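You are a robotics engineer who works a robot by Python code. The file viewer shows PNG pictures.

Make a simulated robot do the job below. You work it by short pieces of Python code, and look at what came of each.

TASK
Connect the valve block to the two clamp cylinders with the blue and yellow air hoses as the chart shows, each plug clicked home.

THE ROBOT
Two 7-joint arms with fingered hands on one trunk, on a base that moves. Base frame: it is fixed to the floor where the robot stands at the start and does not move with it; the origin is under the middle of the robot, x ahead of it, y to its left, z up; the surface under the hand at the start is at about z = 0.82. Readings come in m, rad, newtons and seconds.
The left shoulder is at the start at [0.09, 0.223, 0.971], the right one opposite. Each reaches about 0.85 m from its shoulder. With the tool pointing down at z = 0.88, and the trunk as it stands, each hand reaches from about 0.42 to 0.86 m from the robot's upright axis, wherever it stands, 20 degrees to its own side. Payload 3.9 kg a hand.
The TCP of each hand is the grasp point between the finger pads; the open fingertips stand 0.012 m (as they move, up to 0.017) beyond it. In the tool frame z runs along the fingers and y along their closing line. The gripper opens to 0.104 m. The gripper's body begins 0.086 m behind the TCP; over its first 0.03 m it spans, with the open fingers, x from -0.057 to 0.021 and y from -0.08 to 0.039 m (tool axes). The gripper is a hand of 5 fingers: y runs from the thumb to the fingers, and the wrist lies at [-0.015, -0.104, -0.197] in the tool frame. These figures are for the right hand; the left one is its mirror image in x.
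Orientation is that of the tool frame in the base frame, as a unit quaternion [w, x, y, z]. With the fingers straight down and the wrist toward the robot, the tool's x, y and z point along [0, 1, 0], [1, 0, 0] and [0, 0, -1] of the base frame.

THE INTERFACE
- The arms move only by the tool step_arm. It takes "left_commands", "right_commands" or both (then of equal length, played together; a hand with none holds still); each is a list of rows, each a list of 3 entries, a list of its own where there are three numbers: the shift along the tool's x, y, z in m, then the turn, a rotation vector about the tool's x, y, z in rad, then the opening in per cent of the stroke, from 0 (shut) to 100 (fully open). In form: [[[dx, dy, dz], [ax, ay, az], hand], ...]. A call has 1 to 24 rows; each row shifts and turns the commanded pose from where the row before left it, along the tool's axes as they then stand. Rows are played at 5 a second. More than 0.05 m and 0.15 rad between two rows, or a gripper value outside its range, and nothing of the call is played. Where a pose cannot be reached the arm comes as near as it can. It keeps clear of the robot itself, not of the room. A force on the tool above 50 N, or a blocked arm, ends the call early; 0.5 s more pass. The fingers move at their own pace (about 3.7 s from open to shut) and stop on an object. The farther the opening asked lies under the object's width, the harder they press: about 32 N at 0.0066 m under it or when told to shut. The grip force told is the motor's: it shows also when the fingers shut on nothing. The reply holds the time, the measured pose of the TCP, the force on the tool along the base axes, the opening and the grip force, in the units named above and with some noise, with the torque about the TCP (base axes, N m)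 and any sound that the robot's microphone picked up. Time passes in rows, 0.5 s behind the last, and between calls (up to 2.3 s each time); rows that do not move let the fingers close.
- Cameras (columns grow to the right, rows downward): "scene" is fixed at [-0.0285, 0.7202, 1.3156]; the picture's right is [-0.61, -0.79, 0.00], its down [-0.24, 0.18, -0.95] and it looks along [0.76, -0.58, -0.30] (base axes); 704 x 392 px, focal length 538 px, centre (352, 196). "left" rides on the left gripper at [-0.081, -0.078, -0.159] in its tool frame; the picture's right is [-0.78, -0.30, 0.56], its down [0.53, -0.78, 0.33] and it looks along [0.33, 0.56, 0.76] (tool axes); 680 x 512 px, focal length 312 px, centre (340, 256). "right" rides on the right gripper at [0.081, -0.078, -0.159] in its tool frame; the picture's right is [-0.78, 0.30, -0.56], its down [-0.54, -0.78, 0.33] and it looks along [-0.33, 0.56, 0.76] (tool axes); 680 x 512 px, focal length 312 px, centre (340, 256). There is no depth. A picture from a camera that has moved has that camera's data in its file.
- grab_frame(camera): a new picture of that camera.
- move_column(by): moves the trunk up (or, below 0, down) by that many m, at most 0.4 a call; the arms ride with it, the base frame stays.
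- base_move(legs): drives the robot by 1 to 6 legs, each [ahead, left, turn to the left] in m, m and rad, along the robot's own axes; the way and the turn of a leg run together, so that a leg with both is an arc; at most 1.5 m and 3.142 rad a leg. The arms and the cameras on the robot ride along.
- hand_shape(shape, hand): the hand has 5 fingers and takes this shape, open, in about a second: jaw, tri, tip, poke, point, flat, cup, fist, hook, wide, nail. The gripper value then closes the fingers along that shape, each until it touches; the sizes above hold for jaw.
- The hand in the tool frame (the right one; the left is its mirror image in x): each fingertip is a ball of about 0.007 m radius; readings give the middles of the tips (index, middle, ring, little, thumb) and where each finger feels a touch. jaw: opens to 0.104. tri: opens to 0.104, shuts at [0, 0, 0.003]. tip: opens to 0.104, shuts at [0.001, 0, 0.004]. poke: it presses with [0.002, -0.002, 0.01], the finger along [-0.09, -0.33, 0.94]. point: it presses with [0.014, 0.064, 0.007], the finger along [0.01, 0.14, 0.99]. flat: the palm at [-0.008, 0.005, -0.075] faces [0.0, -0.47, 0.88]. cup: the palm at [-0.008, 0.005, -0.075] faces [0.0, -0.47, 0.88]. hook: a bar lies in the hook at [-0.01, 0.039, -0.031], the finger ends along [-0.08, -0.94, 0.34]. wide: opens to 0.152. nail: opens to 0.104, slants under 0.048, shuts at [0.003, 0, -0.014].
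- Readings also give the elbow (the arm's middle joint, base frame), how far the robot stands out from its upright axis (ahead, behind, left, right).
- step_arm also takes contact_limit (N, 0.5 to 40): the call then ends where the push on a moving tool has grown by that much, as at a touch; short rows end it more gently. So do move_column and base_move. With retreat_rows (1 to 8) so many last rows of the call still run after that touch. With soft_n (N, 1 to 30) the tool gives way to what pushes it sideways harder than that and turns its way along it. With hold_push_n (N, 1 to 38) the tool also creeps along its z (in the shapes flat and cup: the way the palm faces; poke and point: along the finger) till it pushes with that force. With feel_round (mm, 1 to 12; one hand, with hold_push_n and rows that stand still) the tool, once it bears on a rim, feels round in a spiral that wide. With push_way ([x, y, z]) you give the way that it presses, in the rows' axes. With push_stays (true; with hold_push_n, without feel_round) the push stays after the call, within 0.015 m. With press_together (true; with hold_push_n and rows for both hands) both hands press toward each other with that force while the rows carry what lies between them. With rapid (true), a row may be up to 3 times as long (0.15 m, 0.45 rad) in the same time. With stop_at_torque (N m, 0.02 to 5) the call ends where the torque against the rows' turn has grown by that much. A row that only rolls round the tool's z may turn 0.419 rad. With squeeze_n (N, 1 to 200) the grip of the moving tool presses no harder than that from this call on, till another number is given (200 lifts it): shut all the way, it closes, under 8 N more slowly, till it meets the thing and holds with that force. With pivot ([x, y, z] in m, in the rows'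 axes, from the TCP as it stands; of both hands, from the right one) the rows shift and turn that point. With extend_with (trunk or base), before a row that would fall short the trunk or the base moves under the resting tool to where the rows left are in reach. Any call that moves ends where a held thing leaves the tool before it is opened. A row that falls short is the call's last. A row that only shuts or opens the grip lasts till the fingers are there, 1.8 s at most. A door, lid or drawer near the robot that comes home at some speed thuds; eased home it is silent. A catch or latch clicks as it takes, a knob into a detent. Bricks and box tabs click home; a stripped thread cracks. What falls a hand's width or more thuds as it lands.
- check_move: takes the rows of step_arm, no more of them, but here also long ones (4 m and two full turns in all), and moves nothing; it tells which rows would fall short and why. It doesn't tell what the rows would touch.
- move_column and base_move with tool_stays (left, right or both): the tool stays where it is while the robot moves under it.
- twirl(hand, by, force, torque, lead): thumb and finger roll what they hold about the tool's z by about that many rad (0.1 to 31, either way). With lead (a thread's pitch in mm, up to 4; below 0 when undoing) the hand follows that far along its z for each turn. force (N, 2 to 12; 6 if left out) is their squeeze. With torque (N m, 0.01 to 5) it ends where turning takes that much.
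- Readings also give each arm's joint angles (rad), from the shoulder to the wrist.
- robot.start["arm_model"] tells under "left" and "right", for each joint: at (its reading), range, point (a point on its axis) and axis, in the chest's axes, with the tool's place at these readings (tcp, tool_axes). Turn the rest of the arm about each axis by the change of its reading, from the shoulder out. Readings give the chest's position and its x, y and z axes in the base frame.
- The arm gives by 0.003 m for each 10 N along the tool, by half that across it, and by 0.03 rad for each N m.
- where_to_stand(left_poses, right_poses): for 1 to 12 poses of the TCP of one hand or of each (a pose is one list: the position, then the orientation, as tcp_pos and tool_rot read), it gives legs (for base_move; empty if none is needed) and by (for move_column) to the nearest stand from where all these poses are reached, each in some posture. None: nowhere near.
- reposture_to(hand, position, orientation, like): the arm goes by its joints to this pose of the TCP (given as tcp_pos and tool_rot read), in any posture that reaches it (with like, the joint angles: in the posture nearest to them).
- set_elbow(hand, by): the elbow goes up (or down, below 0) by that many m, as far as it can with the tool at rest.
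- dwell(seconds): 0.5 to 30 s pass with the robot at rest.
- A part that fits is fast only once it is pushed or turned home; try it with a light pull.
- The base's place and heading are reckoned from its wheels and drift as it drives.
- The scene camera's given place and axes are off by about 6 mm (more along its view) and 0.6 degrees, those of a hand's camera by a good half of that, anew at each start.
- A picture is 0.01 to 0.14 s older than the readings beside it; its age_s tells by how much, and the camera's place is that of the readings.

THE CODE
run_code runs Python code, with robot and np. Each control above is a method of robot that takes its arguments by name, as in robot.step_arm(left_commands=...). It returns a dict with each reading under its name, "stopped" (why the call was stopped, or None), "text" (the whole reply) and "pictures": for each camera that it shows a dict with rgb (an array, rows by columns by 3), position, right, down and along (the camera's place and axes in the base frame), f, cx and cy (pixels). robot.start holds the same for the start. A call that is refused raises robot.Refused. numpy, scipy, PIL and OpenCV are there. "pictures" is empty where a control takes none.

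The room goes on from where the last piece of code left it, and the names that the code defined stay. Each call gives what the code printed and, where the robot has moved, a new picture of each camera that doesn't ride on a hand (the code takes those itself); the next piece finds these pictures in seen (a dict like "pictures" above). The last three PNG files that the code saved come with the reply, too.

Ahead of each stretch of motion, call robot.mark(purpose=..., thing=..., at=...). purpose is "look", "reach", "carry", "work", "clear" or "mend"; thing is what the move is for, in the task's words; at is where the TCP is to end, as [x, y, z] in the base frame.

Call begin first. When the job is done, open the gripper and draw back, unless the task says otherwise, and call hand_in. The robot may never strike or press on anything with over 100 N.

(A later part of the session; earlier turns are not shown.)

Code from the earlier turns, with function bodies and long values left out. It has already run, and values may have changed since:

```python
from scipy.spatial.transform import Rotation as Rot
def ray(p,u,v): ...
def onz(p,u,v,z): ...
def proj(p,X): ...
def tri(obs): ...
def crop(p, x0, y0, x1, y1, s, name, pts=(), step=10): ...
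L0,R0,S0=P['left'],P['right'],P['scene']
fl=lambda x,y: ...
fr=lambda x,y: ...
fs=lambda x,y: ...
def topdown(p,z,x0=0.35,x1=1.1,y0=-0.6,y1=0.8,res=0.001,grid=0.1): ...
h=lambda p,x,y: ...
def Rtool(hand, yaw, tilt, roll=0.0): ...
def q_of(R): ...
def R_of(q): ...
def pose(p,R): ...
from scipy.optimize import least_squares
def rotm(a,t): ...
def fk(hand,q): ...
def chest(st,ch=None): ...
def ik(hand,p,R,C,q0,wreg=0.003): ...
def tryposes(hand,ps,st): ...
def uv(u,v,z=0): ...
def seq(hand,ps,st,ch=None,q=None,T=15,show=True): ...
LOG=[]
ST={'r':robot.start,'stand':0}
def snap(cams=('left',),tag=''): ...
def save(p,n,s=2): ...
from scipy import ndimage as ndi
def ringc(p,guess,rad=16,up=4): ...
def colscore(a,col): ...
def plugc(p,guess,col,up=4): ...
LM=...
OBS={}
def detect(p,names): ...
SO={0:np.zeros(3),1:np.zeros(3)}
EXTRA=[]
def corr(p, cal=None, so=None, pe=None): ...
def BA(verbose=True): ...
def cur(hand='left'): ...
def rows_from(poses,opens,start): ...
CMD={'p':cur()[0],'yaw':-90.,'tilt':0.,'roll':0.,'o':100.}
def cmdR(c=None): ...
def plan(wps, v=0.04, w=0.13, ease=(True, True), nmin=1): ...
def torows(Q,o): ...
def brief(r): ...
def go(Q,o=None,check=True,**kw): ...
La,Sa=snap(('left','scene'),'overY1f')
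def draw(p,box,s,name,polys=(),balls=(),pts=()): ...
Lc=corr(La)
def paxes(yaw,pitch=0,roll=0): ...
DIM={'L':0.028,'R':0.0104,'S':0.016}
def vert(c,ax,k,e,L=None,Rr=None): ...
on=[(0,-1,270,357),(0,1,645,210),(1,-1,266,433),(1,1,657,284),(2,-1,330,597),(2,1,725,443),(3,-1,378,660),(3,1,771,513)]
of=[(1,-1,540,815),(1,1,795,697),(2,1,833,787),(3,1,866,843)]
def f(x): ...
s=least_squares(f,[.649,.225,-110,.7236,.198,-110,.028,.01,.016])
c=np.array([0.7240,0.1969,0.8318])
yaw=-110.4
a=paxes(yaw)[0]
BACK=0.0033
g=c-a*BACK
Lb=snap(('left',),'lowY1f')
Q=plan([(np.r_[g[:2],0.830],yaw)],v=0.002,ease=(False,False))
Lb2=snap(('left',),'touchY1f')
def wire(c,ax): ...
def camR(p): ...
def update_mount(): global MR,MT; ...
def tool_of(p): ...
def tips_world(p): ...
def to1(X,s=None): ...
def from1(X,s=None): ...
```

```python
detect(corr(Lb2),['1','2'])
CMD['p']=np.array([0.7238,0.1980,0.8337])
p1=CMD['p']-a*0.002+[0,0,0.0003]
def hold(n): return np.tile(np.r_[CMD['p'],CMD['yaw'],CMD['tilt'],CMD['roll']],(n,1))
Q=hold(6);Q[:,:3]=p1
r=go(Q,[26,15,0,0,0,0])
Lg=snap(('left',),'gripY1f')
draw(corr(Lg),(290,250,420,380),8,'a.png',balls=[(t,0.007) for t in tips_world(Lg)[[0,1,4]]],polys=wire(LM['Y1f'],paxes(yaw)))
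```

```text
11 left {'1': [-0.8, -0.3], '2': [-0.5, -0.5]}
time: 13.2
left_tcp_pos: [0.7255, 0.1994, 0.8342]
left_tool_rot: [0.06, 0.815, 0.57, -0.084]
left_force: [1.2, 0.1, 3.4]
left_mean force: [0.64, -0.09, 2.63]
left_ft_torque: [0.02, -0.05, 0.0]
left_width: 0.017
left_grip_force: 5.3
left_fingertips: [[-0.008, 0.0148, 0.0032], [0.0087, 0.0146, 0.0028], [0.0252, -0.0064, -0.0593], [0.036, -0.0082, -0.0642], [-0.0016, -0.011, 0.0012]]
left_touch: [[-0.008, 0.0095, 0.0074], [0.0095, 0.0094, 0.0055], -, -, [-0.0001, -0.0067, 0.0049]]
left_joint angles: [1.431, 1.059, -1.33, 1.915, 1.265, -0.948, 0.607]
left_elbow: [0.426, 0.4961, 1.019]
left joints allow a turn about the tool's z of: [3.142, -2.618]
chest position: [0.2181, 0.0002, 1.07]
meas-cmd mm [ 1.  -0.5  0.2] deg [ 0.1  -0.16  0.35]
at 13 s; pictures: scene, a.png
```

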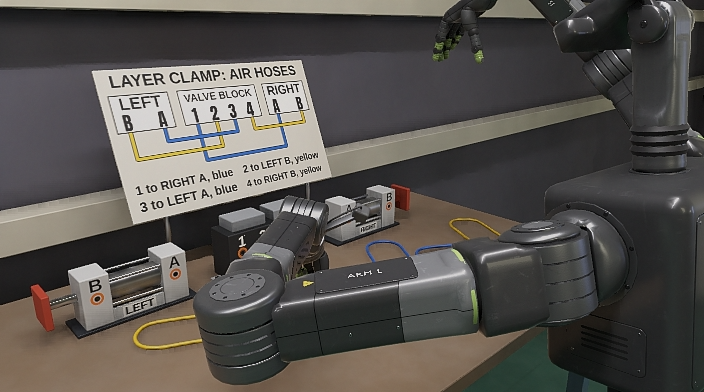

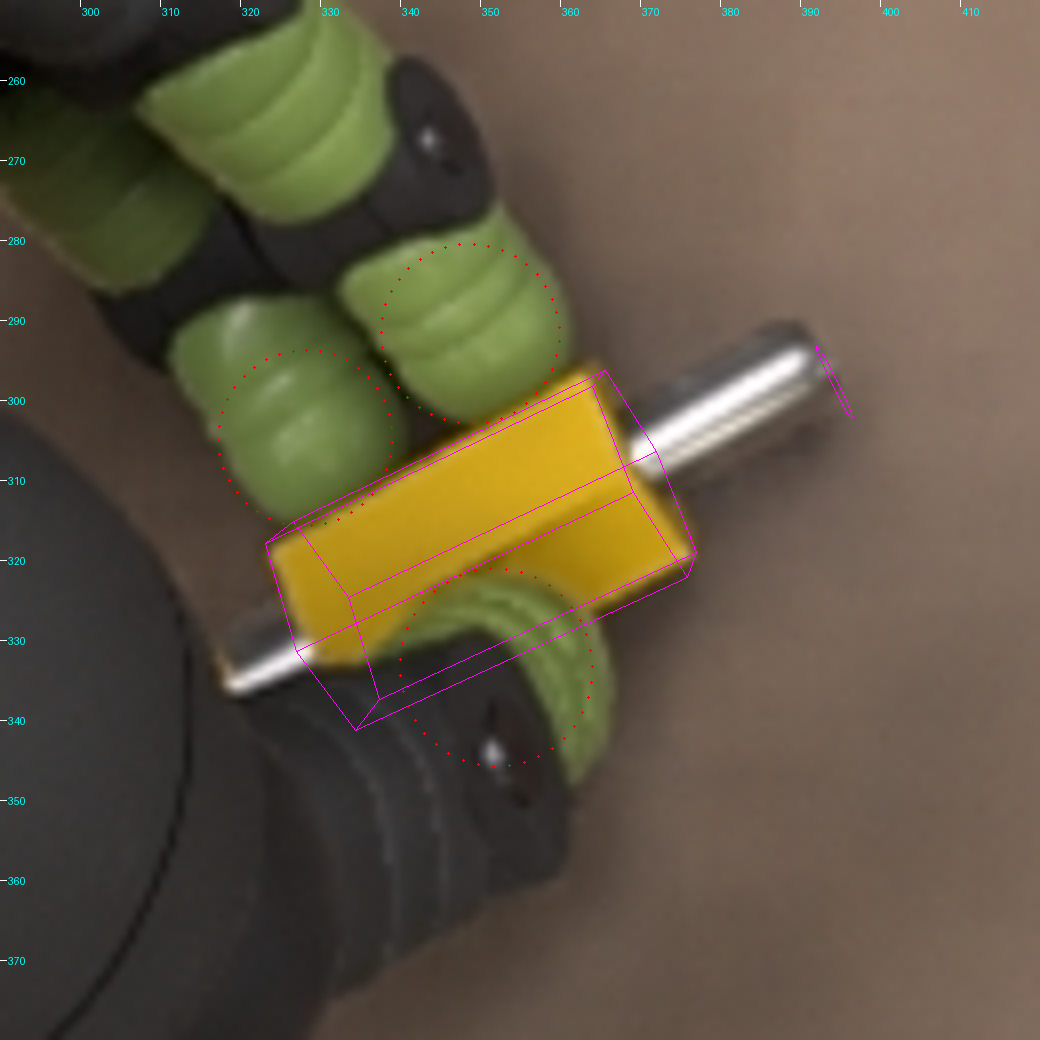

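```python
r=robot.dwell(seconds=0.5);ST['r']=r;brief(r)
Lg=snap(('left',),'gripY1f')
draw(corr(Lg),(290,250,420,380),8,'a.png',balls=[(t,0.007) for t in tips_world(Lg)[[0,1,4]]],polys=wire(LM['Y1f'],paxes(yaw)))
```

```text
time: 13.7
left_tcp_pos: [0.7255, 0.1994, 0.8345]
left_tool_rot: [0.06, 0.815, 0.57, -0.084]
left_force: [1.6, 0.0, 3.7]
left_mean force: [1.25, -0.03, 3.45]
left_ft_torque: [0.01, -0.02, -0.01]
left_width: 0.0143
left_grip_force: 4.5
left_fingertips: [[-0.0073, 0.0133, 0.0042], [0.0077, 0.0136, 0.0028], [0.0252, -0.0064, -0.0593], [0.036, -0.0082, -0.0642], [-0.0016, -0.011, 0.0012]]
left_touch: [[-0.0083, 0.0091, 0.0069], [0.0092, 0.0104, 0.0055], -, -, [0.0001, -0.0062, 0.0053]]
left_joint angles: [1.431, 1.059, -1.33, 1.915, 1.265, -0.948, 0.607]
left_elbow: [0.426, 0.4961, 1.019]
chest position: [0.218, 0.0003, 1.07]
meas-cmd mm [ 1.  -0.5  0.5] deg [ 0.1  -0.16  0.35]
at 14 s; pictures: scene, a.png
```

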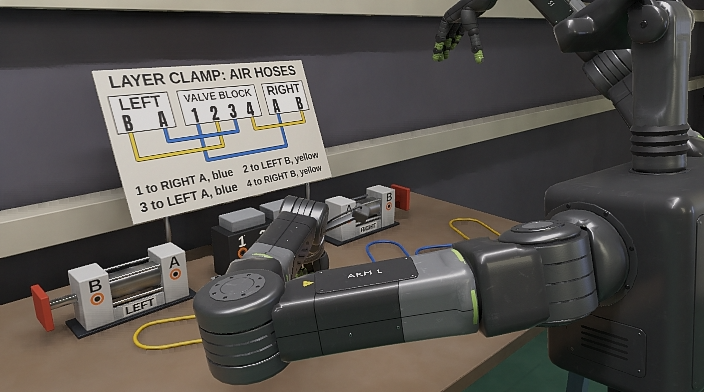

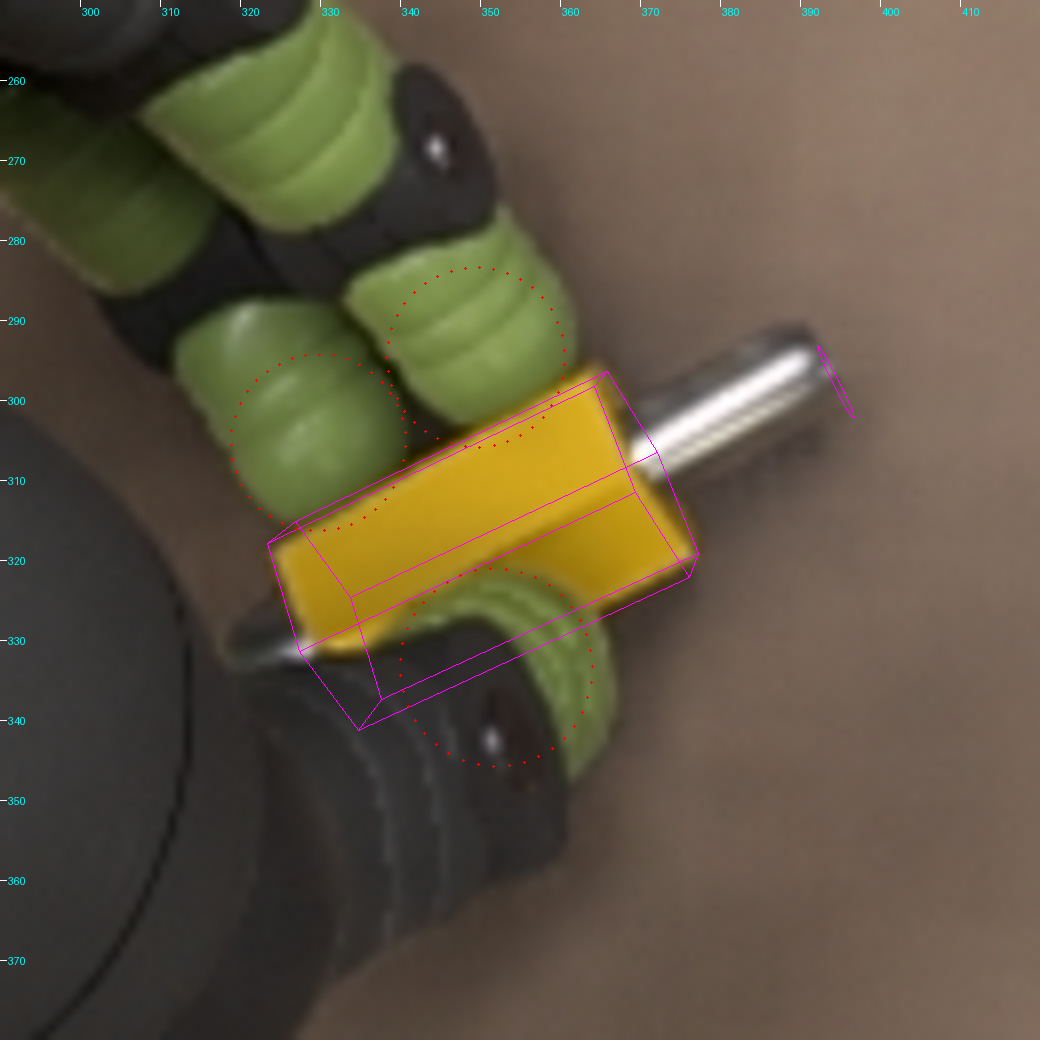

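```python
robot.mark(purpose='mend',thing='yellow hose plug',at=[0.7255,0.1997,0.831])
TILT=4;ROLL=3
CMD['p']=np.array([0.7251,0.1996,0.8340])
Q=plan([(np.array([0.7262,0.1990,0.8328]),yaw,TILT,ROLL)],w=0.05,ease=(True,False))
print(len(Q))
r=go(Q,27)
r=go(hold(4),27,hold_push_n=4)
```

```text
4
time: 15.9
left_tcp_pos: [0.7261, 0.1991, 0.8324]
left_tool_rot: [0.041, 0.821, 0.569, -0.016]
left_force: [0.4, -0.2, 0.9]
left_ft_torque: [-0.01, 0.07, 0.01]
left_width: 0.0294
left_grip_force: 0.0
left_fingertips: [[-0.0085, 0.0214, 0.0042], [0.0085, 0.0211, 0.0041], [0.0251, -0.0074, -0.0556], [0.037, -0.0074, -0.0616], [0.0003, -0.0229, 0.0025]]
left_touch: [-, -, -, -, [-0.0009, -0.0234, 0.0118]]
left_joint angles: [1.431, 1.049, -1.349, 1.995, 1.063, -0.991, 0.7]
left_elbow: [0.4301, 0.4926, 1.0183]
left joints allow a turn about the tool's z of: [3.316, -2.443]
chest position: [0.2181, 0.0003, 1.07]
meas-cmd mm [-0.1  0.1 -0.4] deg [-0.11  0.24 -0.06]
time: 16.9
left_tcp_pos: [0.7258, 0.1991, 0.8336]
left_tool_rot: [0.041, 0.821, 0.57, -0.017]
left_force: [-0.9, -1.4, 5.2]
left_mean force: [0.34, -0.27, 3.66]
left_ft_torque: [0.05, 0.07, 0.0]
left_width: 0.0288
left_grip_force: 0.2
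left_fingertips: [[-0.0085, 0.0214, 0.0042], [0.0085, 0.0211, 0.0041], [0.0248, -0.0064, -0.0552], [0.037, -0.0074, -0.0616], [0.0003, -0.0229, 0.0025]]
left_touch: [-, -, -, -, [-0.0008, -0.0249, 0.0125]]
left_joint angles: [1.431, 1.045, -1.349, 1.99, 1.065, -0.993, 0.698]
left_elbow: [0.4295, 0.4975, 1.0195]
left joints allow a turn about the tool's z of: [3.316, -2.443]
chest position: [0.2178, -0.0003, 1.0703]
meas-cmd mm [-0.4  0.1  0.8] deg [-0.18  0.34  0.03]
at 17 s; pictures: scene
```

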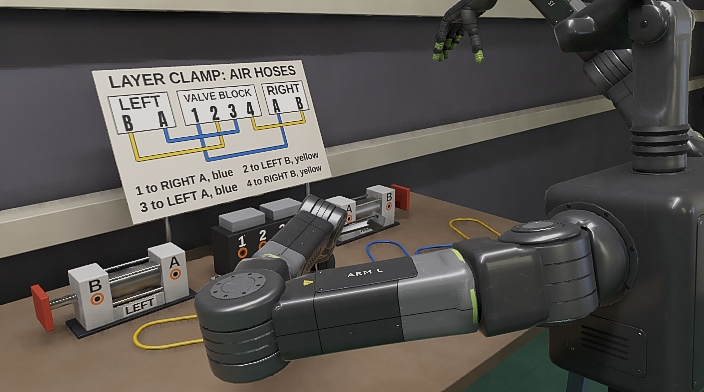

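```python
TILT=3;ROLL=1
Q=hold(4);Q[:,4]=TILT;Q[:,5]=ROLL;Q[:,2]-=0.0007
r=go(Q,27,hold_push_n=5)
r=go(hold(3),0,hold_push_n=5)
Lg=snap(('left',),'gripY1f')
draw(corr(Lg),(290,250,420,380),8,'a.png',balls=[(t,0.007) for t in tips_world(Lg)[[0,1,4]]],polys=wire(LM['Y1f'],paxes(yaw)))
```

```text
time: 17.9
left_tcp_pos: [0.7266, 0.1996, 0.8322]
left_tool_rot: [0.021, 0.821, 0.57, -0.019]
left_force: [0.2, -0.2, 3.8]
left_mean force: [0.38, -0.52, 4.34]
left_ft_torque: [0.02, 0.06, 0.02]
left_width: 0.0283
left_grip_force: 0.0
left_fingertips: [[-0.0085, 0.0214, 0.0042], [0.0085, 0.0211, 0.0041], [0.0248, -0.0064, -0.0552], [0.037, -0.0074, -0.0616], [-0.0003, -0.0204, 0.0031]]
left_touch: [-, -, -, -, [-0.0031, -0.0259, 0.0123]]
left_joint angles: [1.449, 1.023, -1.353, 1.974, 1.082, -1.042, 0.686]
left_elbow: [0.4379, 0.4922, 1.0193]
left joints allow a turn about the tool's z of: [3.316, -2.443]
chest position: [0.218, -0.0003, 1.0703]
meas-cmd mm [0.4 0.6 0.1] deg [-0.06  0.3  -0.04]
time: 20.0
left_tcp_pos: [0.7263, 0.1998, 0.8343]
left_tool_rot: [0.021, 0.822, 0.569, -0.018]
left_force: [-0.4, 0.6, 6.3]
left_mean force: [-1.34, 0.49, 6.04]
left_ft_torque: [0.02, 0.03, 0.08]
left_width: 0.0086
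left_grip_force: 5.2
left_fingertips: [[-0.008, 0.0103, 0.0044], [0.0091, 0.01, 0.0026], [0.0249, -0.0058, -0.063], [0.0367, -0.0063, -0.0683], [0.0, -0.0162, 0.0032]]
left_touch: [[-0.0079, 0.006, 0.0063], [0.0097, 0.0062, 0.0051], -, -, [-0.0002, -0.0122, 0.0054]]
left_joint angles: [1.449, 1.023, -1.351, 1.974, 1.082, -1.042, 0.684]
left_elbow: [0.4379, 0.4922, 1.0193]
left joints allow a turn about the tool's z of: [3.316, -2.443]
chest position: [0.2175, -0.0001, 1.0703]
meas-cmd mm [0.1 0.8 2.2] deg [ 0.01  0.21 -0.2 ]
at 20 s; pictures: scene, a.png
```

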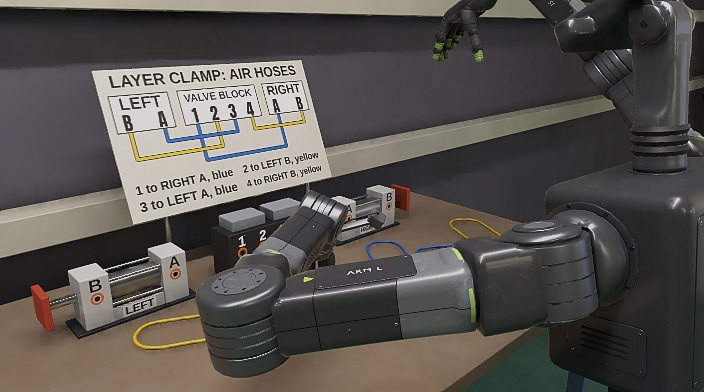

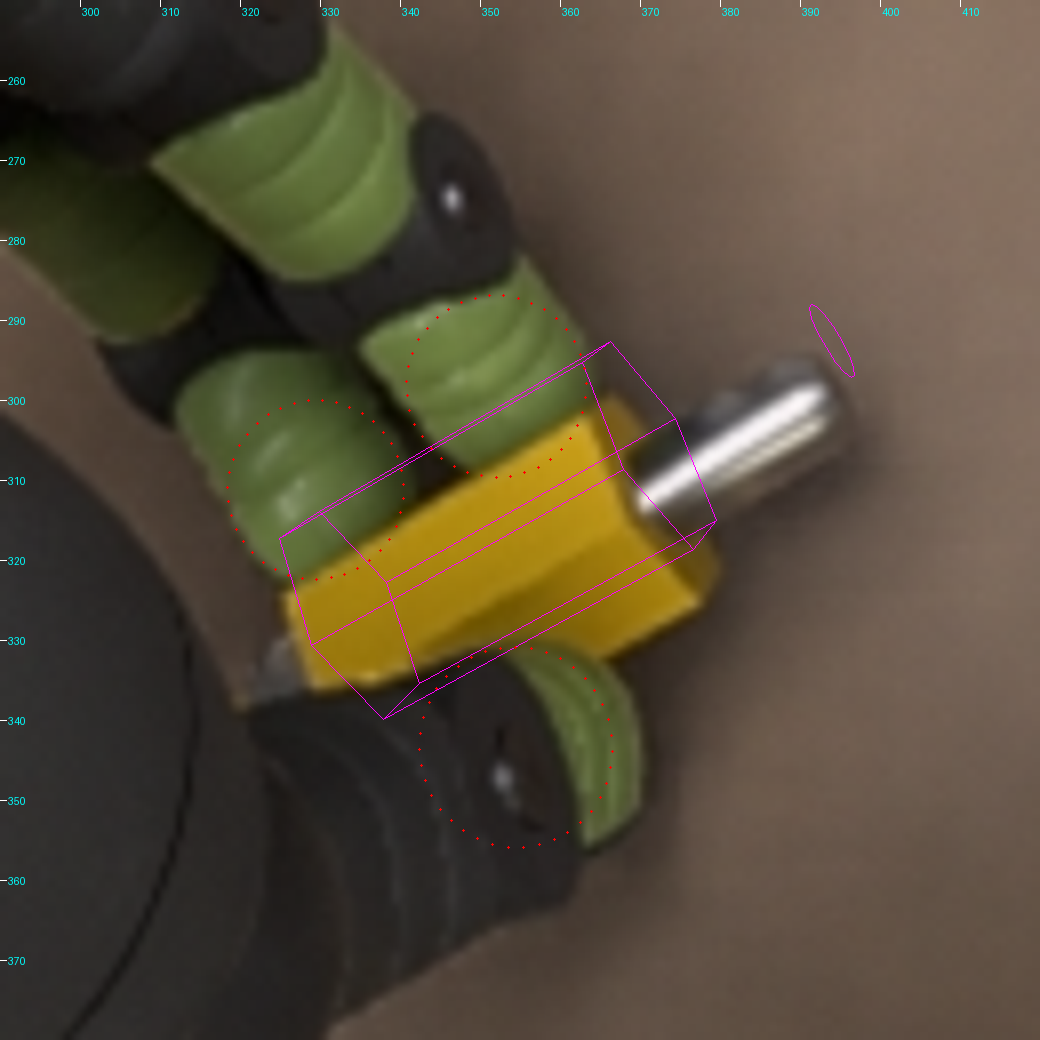

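```python
robot.mark(purpose='carry',thing='yellow hose plug to LEFT B',at=[0.85,0.56,0.884])
CMD['p']=np.array([0.7263,0.1996,0.8325])
r=go(plan([(CMD['p']+[0,0,0.035],yaw,TILT,ROLL)],v=0.008,ease=(True,False)),0)
Lg=snap(('left',),'liftY1f')
draw(corr(Lg),(290,250,420,380),8,'a.png',balls=[(t,0.007) for t in tips_world(Lg)[[0,1,4]]])
```

```text
time: 21.4
left_tcp_pos: [0.7254, 0.1984, 0.8591]
left_tool_rot: [0.021, 0.821, 0.57, -0.019]
left_force: [-0.7, -0.8, 0.3]
left_ft_torque: [-0.05, 0.06, -0.03]
left_width: 0.0019
left_grip_force: 0.0
left_fingertips: [[-0.0081, 0.006, 0.0039], [0.0091, 0.006, 0.0041], [0.0261, -0.007, -0.0552], [0.0365, -0.008, -0.0617], [0.0, -0.008, 0.0022]]
left_joint angles: [1.494, 1.023, -1.319, 1.988, 1.134, -1.1, 0.677]
left_elbow: [0.438, 0.4918, 1.0298]
left joints allow a turn about the tool's z of: [3.316, -2.443]
chest position: [0.2183, -0.0001, 1.0703]
stopped in row 6 (left hand): the held thing left the tool; the commanded pose is now the measured one
meas-cmd mm [-0.9 -1.2 -8.4] deg [-0.06  0.3  -0.04]
at 21 s; pictures: scene, a.png
```

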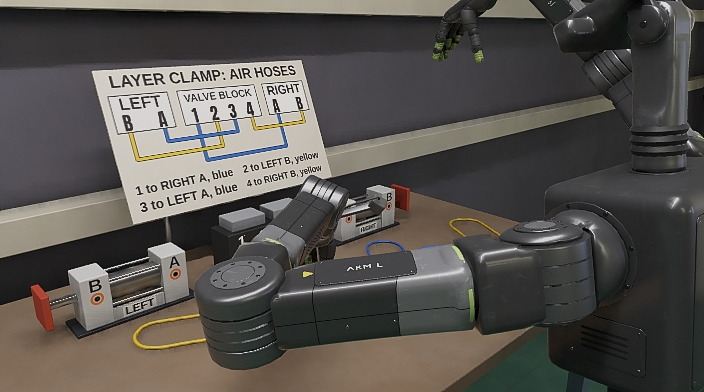

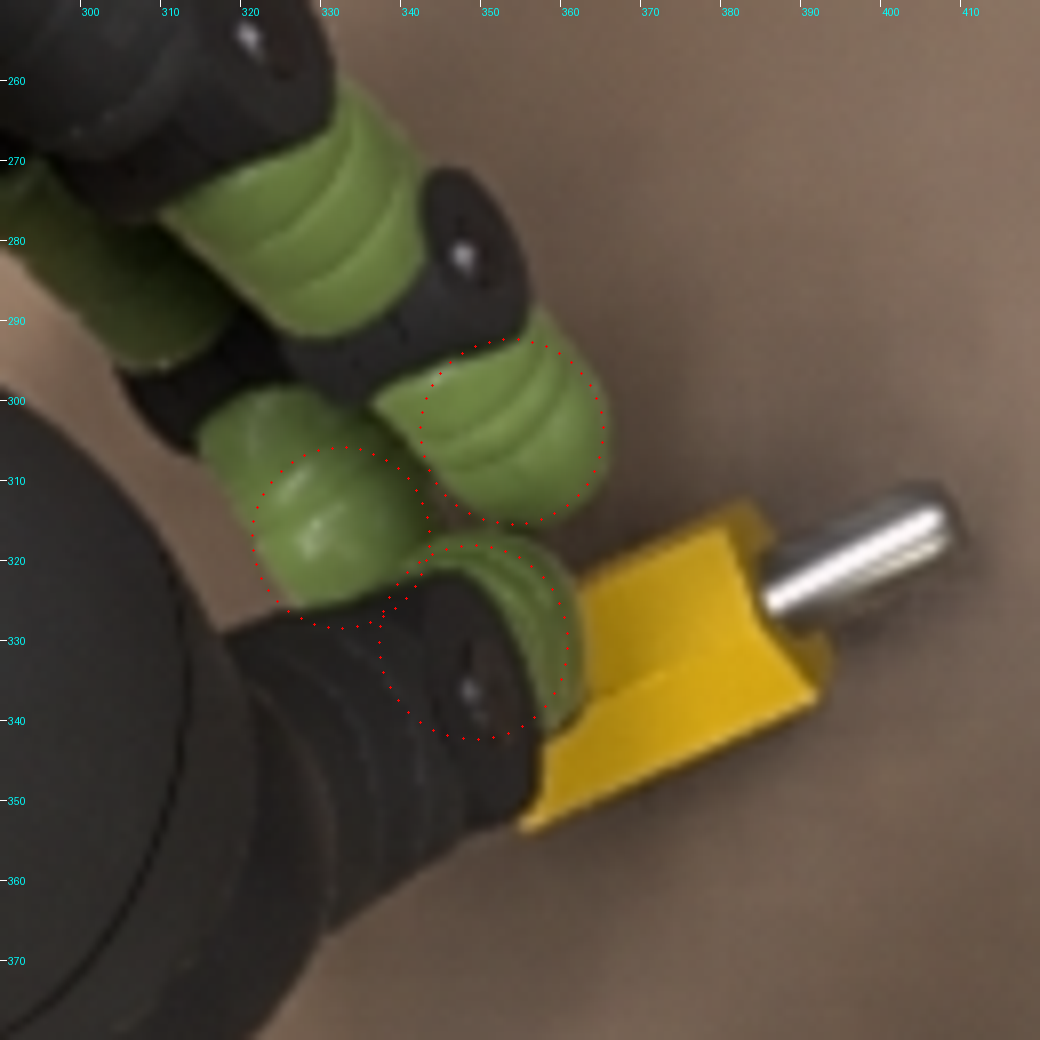

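```python
robot.mark(purpose='mend',thing='yellow hose plug',at=[0.724,0.1995,0.82])
def sync(p=None):
    CMD['p']=cur()[0] if p is None else (cur()[0]+tool_of(p)[0])/2
sync(Lg)
r=robot.hand_shape(shape='nail',hand='left');ST['r']=r;CMD['o']=100;brief(r)
Ln0=snap(('left',),'nailopen')
r=go(hold(2),28)
Ln,Sn=snap(('left','scene'),'nail28')
draw(corr(Ln0),(310,270,440,380),8,'a.png')
draw(corr(Ln),(240,200,430,430),5,'b.png',balls=[(t,0.007) for t in tips_world(Ln)[[0,1,4]]])
```

```text
time: 22.3
left_tcp_pos: [0.7253, 0.1984, 0.8587]
left_tool_rot: [0.021, 0.821, 0.57, -0.019]
left_force: [0.0, -0.2, 0.7]
left_ft_torque: [0.0, 0.02, -0.01]
left_width: 0.0974
left_grip_force: 0.1
left_fingertips: [[-0.001, 0.057, 0.0029], [0.0082, -0.0049, -0.0455], [0.0253, -0.0075, -0.0554], [0.0372, -0.0075, -0.0605], [0.0002, -0.057, 0.0018]]
left_joint angles: [1.492, 1.023, -1.319, 1.986, 1.136, -1.1, 0.675]
left_elbow: [0.438, 0.4918, 1.0298]
chest position: [0.2183, -0.0001, 1.0703]
meas-cmd mm [-0.1 -0.  -0.5] deg [-0.06  0.3  -0.04]
time: 24.8
left_tcp_pos: [0.7253, 0.1984, 0.8587]
left_tool_rot: [0.021, 0.821, 0.57, -0.019]
left_force: [-0.7, -0.1, 0.3]
left_mean force: [0.05, 0.11, 0.09]
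left_ft_torque: [0.01, 0.01, -0.04]
left_width: 0.0292
left_grip_force: 0.0
left_fingertips: [[-0.0015, 0.0215, -0.0142], [0.0095, -0.004, -0.047], [0.0253, -0.0075, -0.0554], [0.0358, -0.0082, -0.062], [-0.0018, -0.022, -0.015]]
left_joint angles: [1.492, 1.023, -1.319, 1.986, 1.136, -1.1, 0.675]
left_elbow: [0.438, 0.4918, 1.0298]
left joints allow a turn about the tool's z of: [3.316, -2.443]
chest position: [0.2183, -0.0001, 1.0703]
meas-cmd mm [-0.1 -0.  -0.5] deg [-0.06  0.3  -0.04]
at 25 s; pictures: scene, a.png, b.png
```

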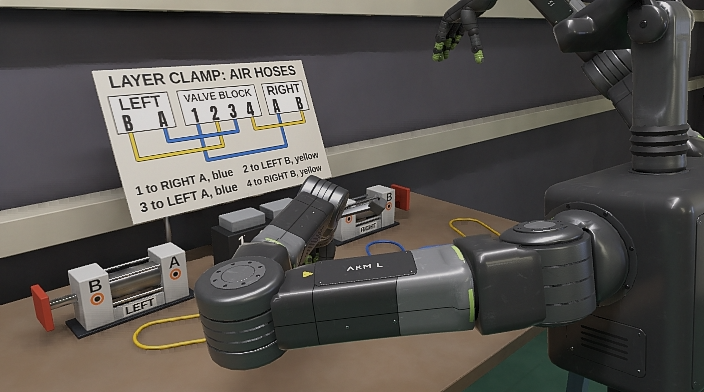

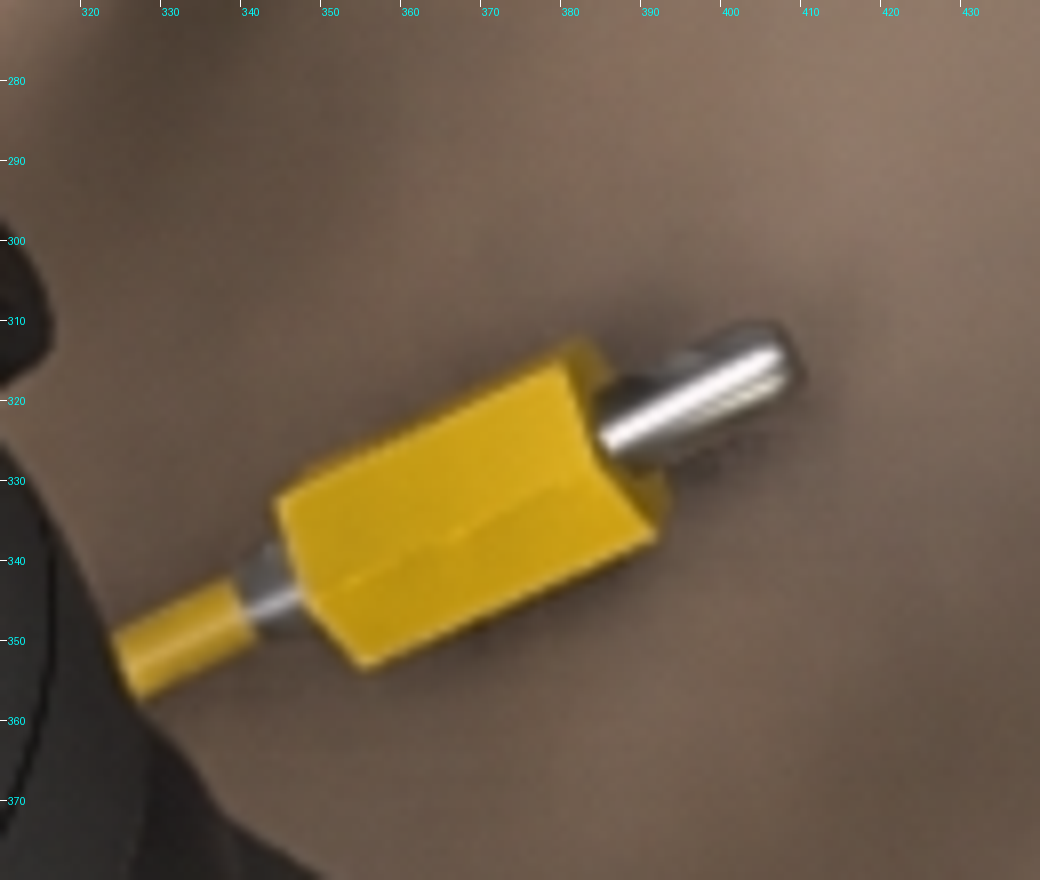

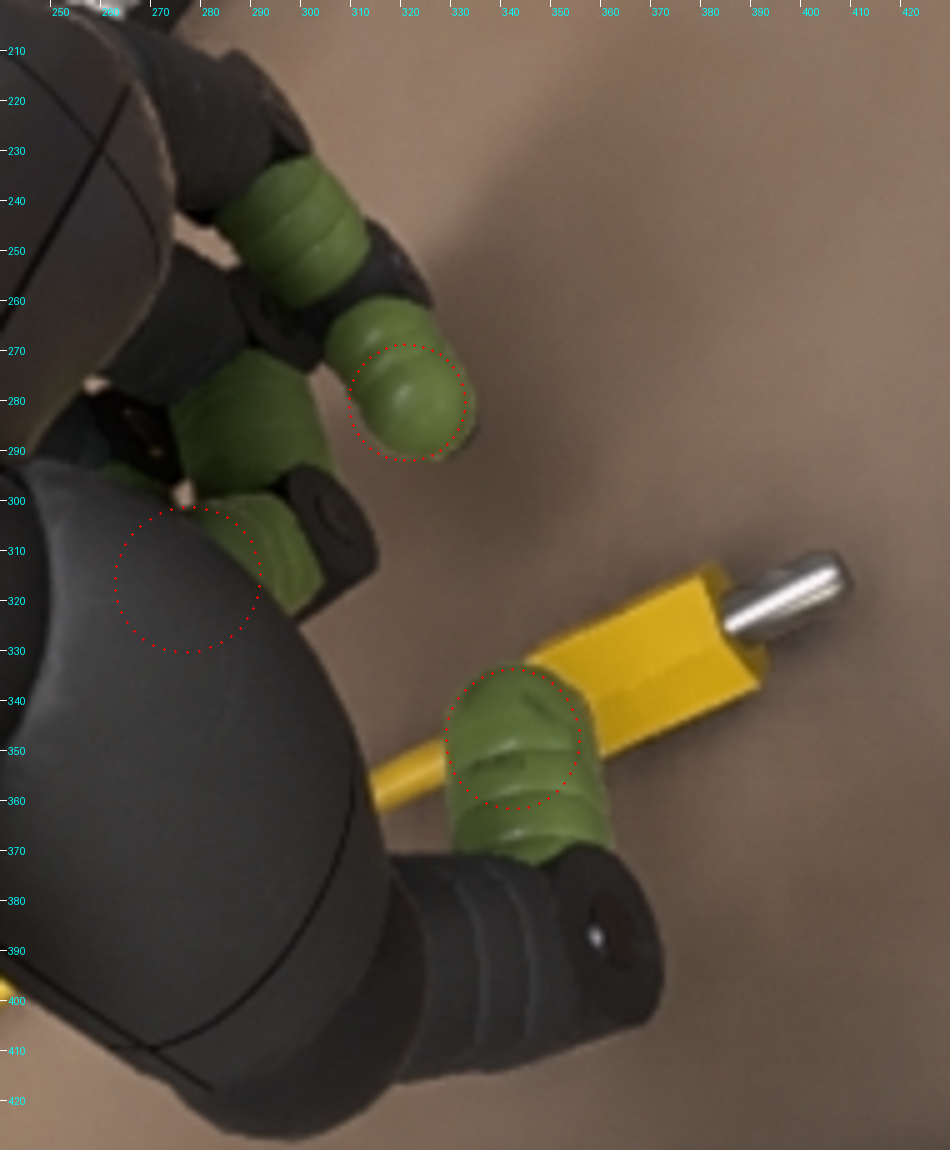

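```python
def projm(p,X):
    D=np.asarray(X)-p['position'];z=D@p['along'];return np.stack([p['cx']+p['f']*(D@p['right'])/z,p['cy']+p['f']*(D@p['down'])/z],-1)
from scipy.spatial import ConvexHull
def sdf(pts,G):
    eq=ConvexHull(pts).equations;return (G@eq[:,:2].T+eq[:,2]).max(1)
def cyl(c,ax,s0,s1,rad): return [c+ax[0]*s+rad*(ax[1]*np.cos(w)+ax[2]*np.sin(w)) for s in(s0,s1) for w in np.linspace(0,6.28,13)[:-1]]
def plugmask(rgb,col):
    A=rgb.astype('f4');r_,g_,b_=A[...,0],A[...,1],A[...,2]
    if col=='y': m=np.clip(((r_-b_)/(r_+10)-0.36)/0.42,0,1)*(g_<r_)
    else: m=np.clip(((b_-r_)/(b_+10)+0.15)/0.7,0,1)
    green=(g_>r_*1.0)&(g_>b_*1.15)
    dark=(A.max(-1)<75)&(np.abs(r_-b_)<0.16*A.max(-1)+3)
    occ=ndi.binary_opening(green|dark,np.ones((3,3)))
    return m,ndi.binary_dilation(occ,iterations=2)
def fitplug(p,c0,yaw0,col,free='xyY',pitch0=0,roll0=0,sig=None,tip=None,basis=None):
    # free: x,y,z (along basis), Y(aw), P(itch), R(oll)
    m,occ=plugmask(p['rgb'],col);B=np.eye(3) if basis is None else basis
    x=np.zeros(6);idx=['xyzYPR'.index(k) for k in free];sig=np.array(sig if sig is not None else [50,50,50,50,50,50.])
    def model(x): return np.array(c0)+B@x[:3]*1e-3,paxes(yaw0+x[3],pitch0+x[4],roll0+x[5])
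    H,W=m.shape;vv,uu=np.mgrid[0:H,0:W];G0=np.stack([uu.ravel()+.5,vv.ravel()+.5],1)
    for soft,band in((3,14),(1.2,6),(0.5,3),(0.5,3)):
        c,ax=model(x);g=proj(p,c);near=np.nonzero(np.abs(G0-g).max(1)<70)[0];G=G0[near]
        body=lambda c,ax:projm(p,[vert(c,ax,k,e) for k in range(6) for e in(-1,1)])
        d=sdf(body(c,ax),G)
        ok=(np.abs(d)<band)&~occ.ravel()[near]&(sdf(projm(p,cyl(c,ax,0.014,0.03,0.0035)),G)>1)&((sdf(projm(p,cyl(c,ax,-0.05,-0.014,0.004)),G)>1))
        G=G[ok];mm=m.ravel()[near][ok]
        def f(z):
            xx=x.copy();xx[idx]=z[:-1];c,ax=model(xx)
            r=[1/(1+np.exp(np.clip((sdf(body(c,ax),G)-z[-1])/soft,-30,30)))-mm,0.6*z[:-1]/sig[idx],[z[-1]*2]]
            if tip is not None: r.append((proj(p,c+ax[0]*0.0298)-tip)*1.0)
            return np.concatenate(r)
        s=least_squares(f,np.r_[x[idx],0],loss='soft_l1',f_scale=0.5,diff_step=None,max_nfev=30);x[idx]=s.x[:-1]
    c,ax=model(x)
    return c,yaw0+x[3],pitch0+x[4],roll0+x[5],float(np.sqrt(np.mean(s.fun**2))),s.x[-1]
ZP=0.8280
EXTRA[0]=('Y1f',1,[0,0,1],[0.72,0.2,ZP],0.0005)
update_mount();BA(False)
res=fitplug(corr(Ln0),[0.722,0.198,ZP],-110,'y');print(res)
draw(corr(Ln0),(320,290,420,370),8,'a.png',polys=wire(res[0],paxes(*res[1:4])))
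print([proj(corr(Ln),t).round(1) for t in tips_world(Ln)[[0,4]]], tips_world(Ln)[[0,4]].round(4))
```

```text
left [ 1.1  0.4  4.7  6.5 -2.9 -1.4] [2.1 2.2 1.8 2.7 2.6 2.9]
right [-1.2  0.7  4.8 -3.4 -4.5  1.2] [2.1 2.2 2.2 3.3 3.3 3.1]
scene [  7.   -1.3 -13.1   3.    6.    0.6] [4.3 3.8 4.5 3.5 4.  2.8]
stands {1: array([0., 0., 0.]), 0: array([ 0.6, -0.3,  1.7])} yaw 5.69 [0.9179 0.8792 0.8283] [4.5 2.4 1.3 0.8]
rms 0.22 {}
pose err max [0.0005 0.0006 0.0006 0.0008 0.0016 0.0009]
(array([0.72139553, 0.19997802, 0.828     ]), np.float64(-114.04464580065887), np.float64(0.0), np.float64(0.0), 0.12136122082144038, np.float64(0.0878731999092074))
[array([321.3, 280.1]), array([342.4, 347.5])] [[0.7452 0.1903 0.8735]
 [0.7043 0.2052 0.8738]]
at 25 s; pictures: a.png
```

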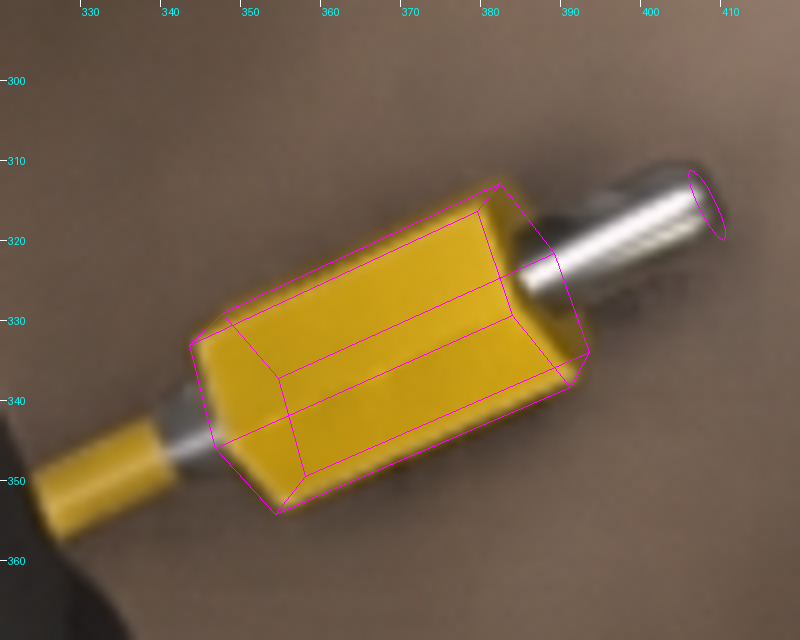

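```python
TILT=4;ROLL=0
PIN=np.array([-0.0017,0,-0.0146]);BACK=0.003
c,yaw=res[0],res[1];a=paxes(yaw)[0]
def tcp_for(c,yaw,h,tilt=None,roll=0):
    R=Rtool('left',yaw,TILT if tilt is None else tilt,roll);g=np.array(c)-paxes(yaw)[0]*BACK;g[2]=0.820+h
    return from1(g)-R@PIN
Q=plan([(tcp_for(c,yaw,0.035),yaw,TILT,0),(tcp_for(c,yaw,0.0125),yaw,TILT,0)],v=0.015)
r=go(Q,28)
r=go(hold(5),28,hold_push_n=3)
Ln=snap(('left',),'naildown')
draw(corr(Ln),(280,250,410,390),7,'a.png',balls=[(t,0.007) for t in tips_world(Ln)[[0,4]]],polys=wire(c,paxes(yaw)))
```

```text
time: 26.4
left_tcp_pos: [0.7222, 0.2029, 0.8172]
left_tool_rot: [0.017, 0.838, 0.545, -0.031]
left_force: [-0.1, 0.6, -0.3]
left_ft_torque: [-0.02, 0.02, 0.03]
left_width: 0.0293
left_grip_force: 0.0
left_fingertips: [[-0.0015, 0.0215, -0.0142], [0.0095, -0.004, -0.047], [0.0253, -0.0075, -0.0554], [0.0358, -0.0082, -0.062], [-0.0018, -0.022, -0.015]]
left_joint angles: [1.408, 1.037, -1.342, 1.948, 1.138, -0.998, 0.578]
left_elbow: [0.434, 0.4958, 1.0103]
left joints allow a turn about the tool's z of: [3.142, -2.618]
chest position: [0.2183, -0.0001, 1.0703]
meas-cmd mm [-0.7 -0.4 -0.6] deg [0.09 0.29 0.11]
time: 27.8
left_tcp_pos: [0.7223, 0.2023, 0.813]
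left_tool_rot: [0.018, 0.838, 0.545, -0.031]
left_force: [0.5, -0.3, 2.7]
left_mean force: [0.14, 0.15, 0.52]
left_ft_torque: [0.01, -0.04, -0.01]
left_width: 0.0296
left_grip_force: 0.2
left_fingertips: [[-0.0015, 0.0215, -0.0142], [0.0095, -0.004, -0.047], [0.0253, -0.0075, -0.0554], [0.0358, -0.0082, -0.062], [-0.0018, -0.022, -0.015]]
left_touch: [[-0.0056, 0.0184, -0.0073], [0.0086, 0.0058, -0.0227], -, -, -]
left_joint angles: [1.398, 1.035, -1.346, 1.944, 1.126, -0.988, 0.579]
left_elbow: [0.4326, 0.4961, 1.0122]
left joints allow a turn about the tool's z of: [3.142, -2.618]
chest position: [0.2181, -0.0001, 1.0703]
meas-cmd mm [-0.6 -1.  -4.8] deg [-0.01  0.23  0.11]
at 28 s; pictures: scene, a.png
```

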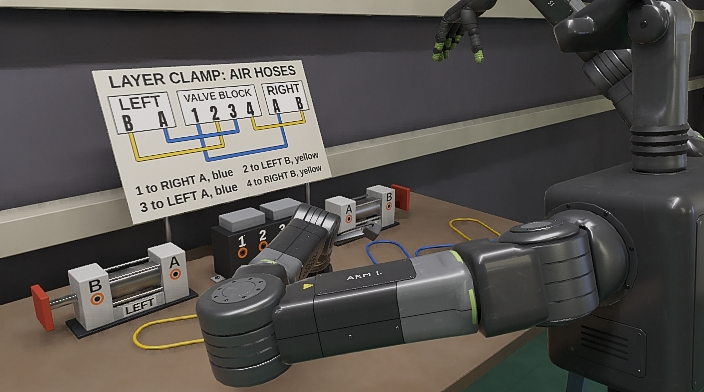

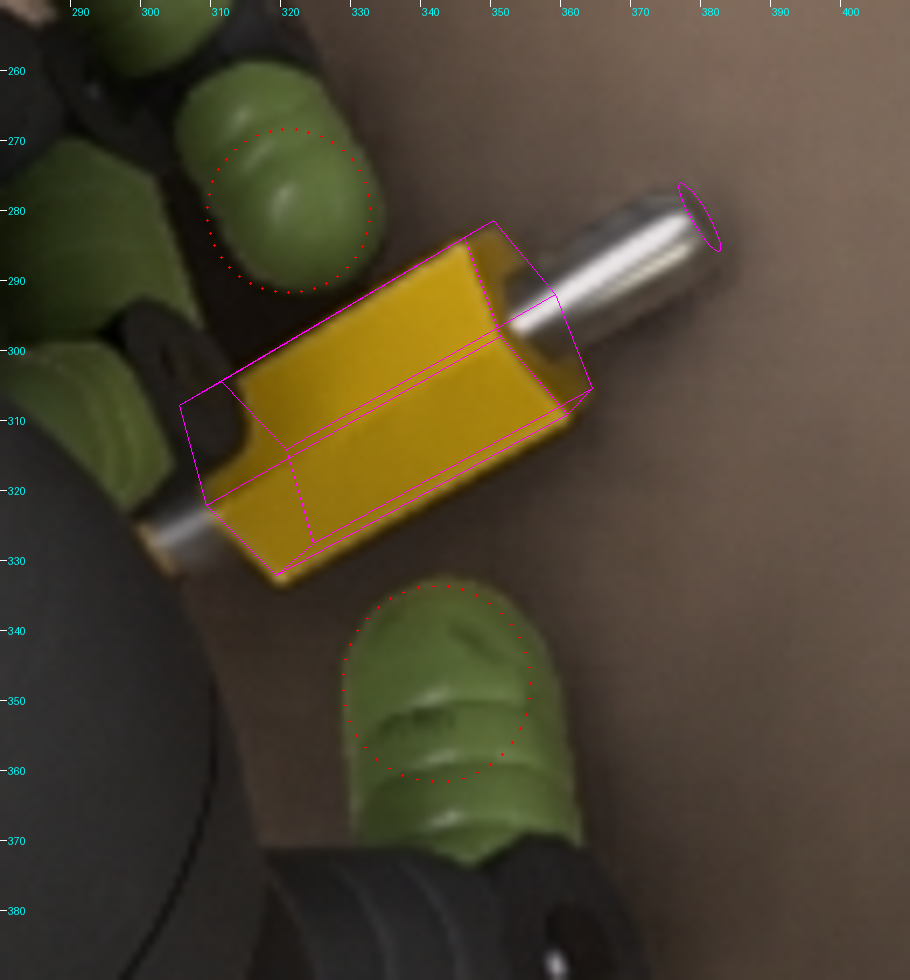

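```python
sync(Ln)
r=go(hold(2),0,hold_push_n=3,squeeze_n=5)
Ln=snap(('left',),'nailshut')
draw(corr(Ln),(280,250,410,390),7,'a.png',balls=[(t,0.007) for t in tips_world(Ln)[[0,4]]],polys=wire(c,paxes(yaw)))
```

```text
time: 29.7
left_tcp_pos: [0.7223, 0.2022, 0.812]
left_tool_rot: [0.018, 0.838, 0.545, -0.031]
left_force: [-0.7, -0.7, 1.9]
left_mean force: [0.2, 0.02, 1.98]
left_ft_torque: [-0.02, -0.03, -0.02]
left_width: 0.0159
left_grip_force: 5.0
left_fingertips: [[-0.003, 0.0143, -0.0144], [0.0089, -0.0039, -0.0546], [0.0257, -0.0076, -0.0614], [0.0359, -0.008, -0.0682], [-0.0039, -0.0148, -0.0162]]
left_touch: [[-0.0041, 0.012, -0.0134], -, -, -, [-0.0023, -0.009, -0.0138]]
left_joint angles: [1.396, 1.033, -1.346, 1.944, 1.126, -0.986, 0.579]
left_elbow: [0.4326, 0.4961, 1.0122]
left joints allow a turn about the tool's z of: [3.142, -2.618]
chest position: [0.2181, -0.0001, 1.0703]
meas-cmd mm [ 0.3 -0.9 -1.5] deg [-0.01  0.23  0.11]
at 30 s; pictures: scene, a.png
```

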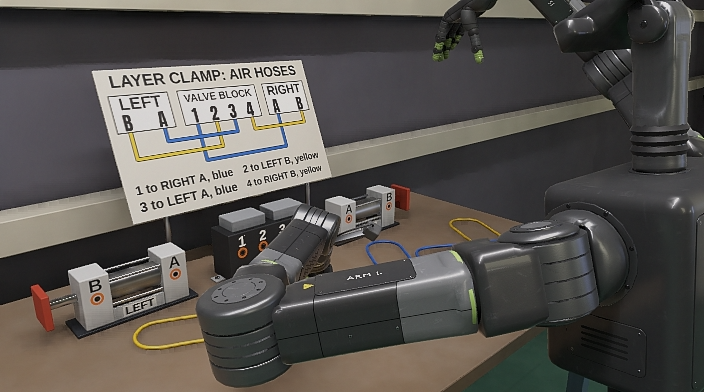

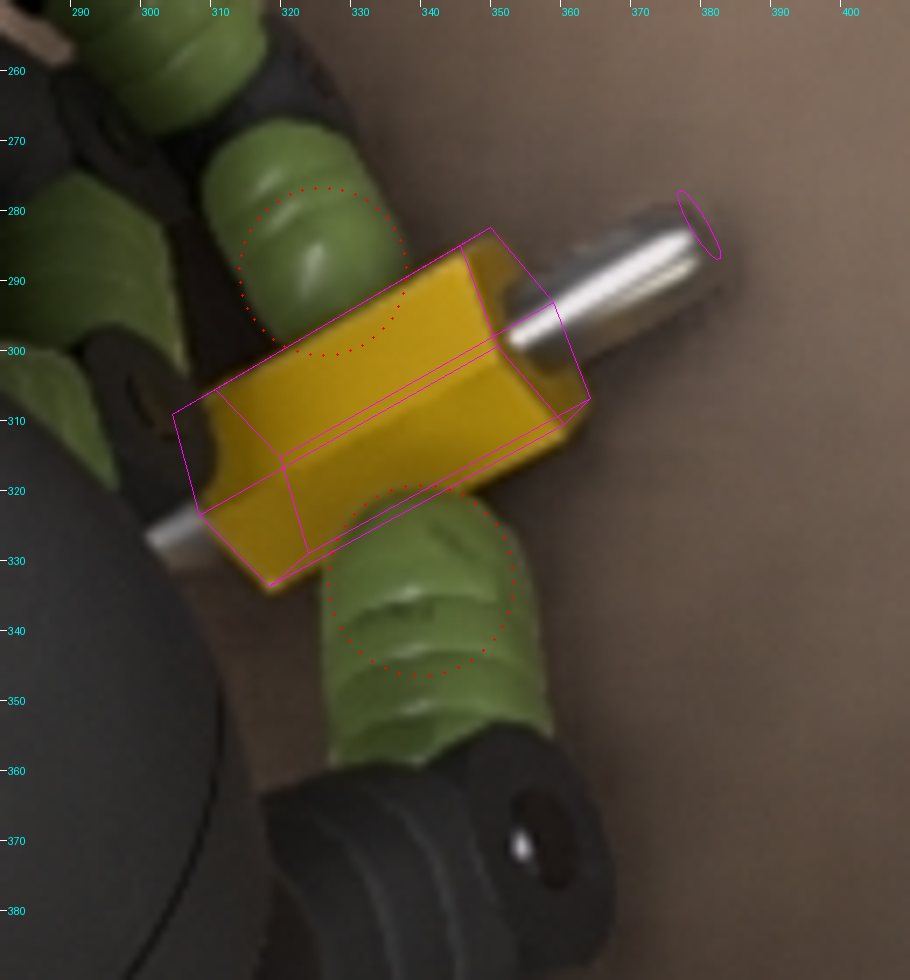

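```python
sync(Ln)
robot.mark(purpose='carry',thing='yellow hose plug to LEFT B',at=[0.85,0.56,0.865])
Q=np.vstack([hold(2),plan([(CMD['p']+[0,0,0.03],yaw,TILT,0)],v=0.008,ease=(True,False))])
r=go(Q,0,squeeze_n=15)
Ln2=snap(('left',),'naillift')
draw(corr(Ln2),(280,250,410,390),7,'a.png',balls=[(t,0.007) for t in tips_world(Ln2)[[0,4]]],polys=wire(c+[0,0,0.03],paxes(yaw)))
```

```text
time: 31.5
left_tcp_pos: [0.721, 0.2015, 0.8405]
left_tool_rot: [0.017, 0.838, 0.545, -0.031]
left_force: [-0.1, 0.1, -0.5]
left_ft_torque: [0.0, 0.02, -0.01]
left_width: 0.013
left_grip_force: 15.4
left_fingertips: [[-0.003, 0.0124, -0.0147], [0.0089, -0.0024, -0.0586], [0.0252, -0.0046, -0.0646], [0.0368, -0.0066, -0.0701], [-0.0026, -0.0144, -0.0153]]
left_touch: [[-0.0026, 0.0091, -0.0156], -, -, -, [-0.0029, -0.0089, -0.014]]
left_joint angles: [1.443, 1.038, -1.312, 1.96, 1.18, -1.049, 0.571]
left_elbow: [0.4326, 0.4952, 1.0203]
left joints allow a turn about the tool's z of: [3.142, -2.618]
chest position: [0.2183, -0.0001, 1.0703]
meas-cmd mm [-1.6 -1.3 -1.7] deg [0.09 0.29 0.11]
at 32 s; pictures: scene, a.png
```

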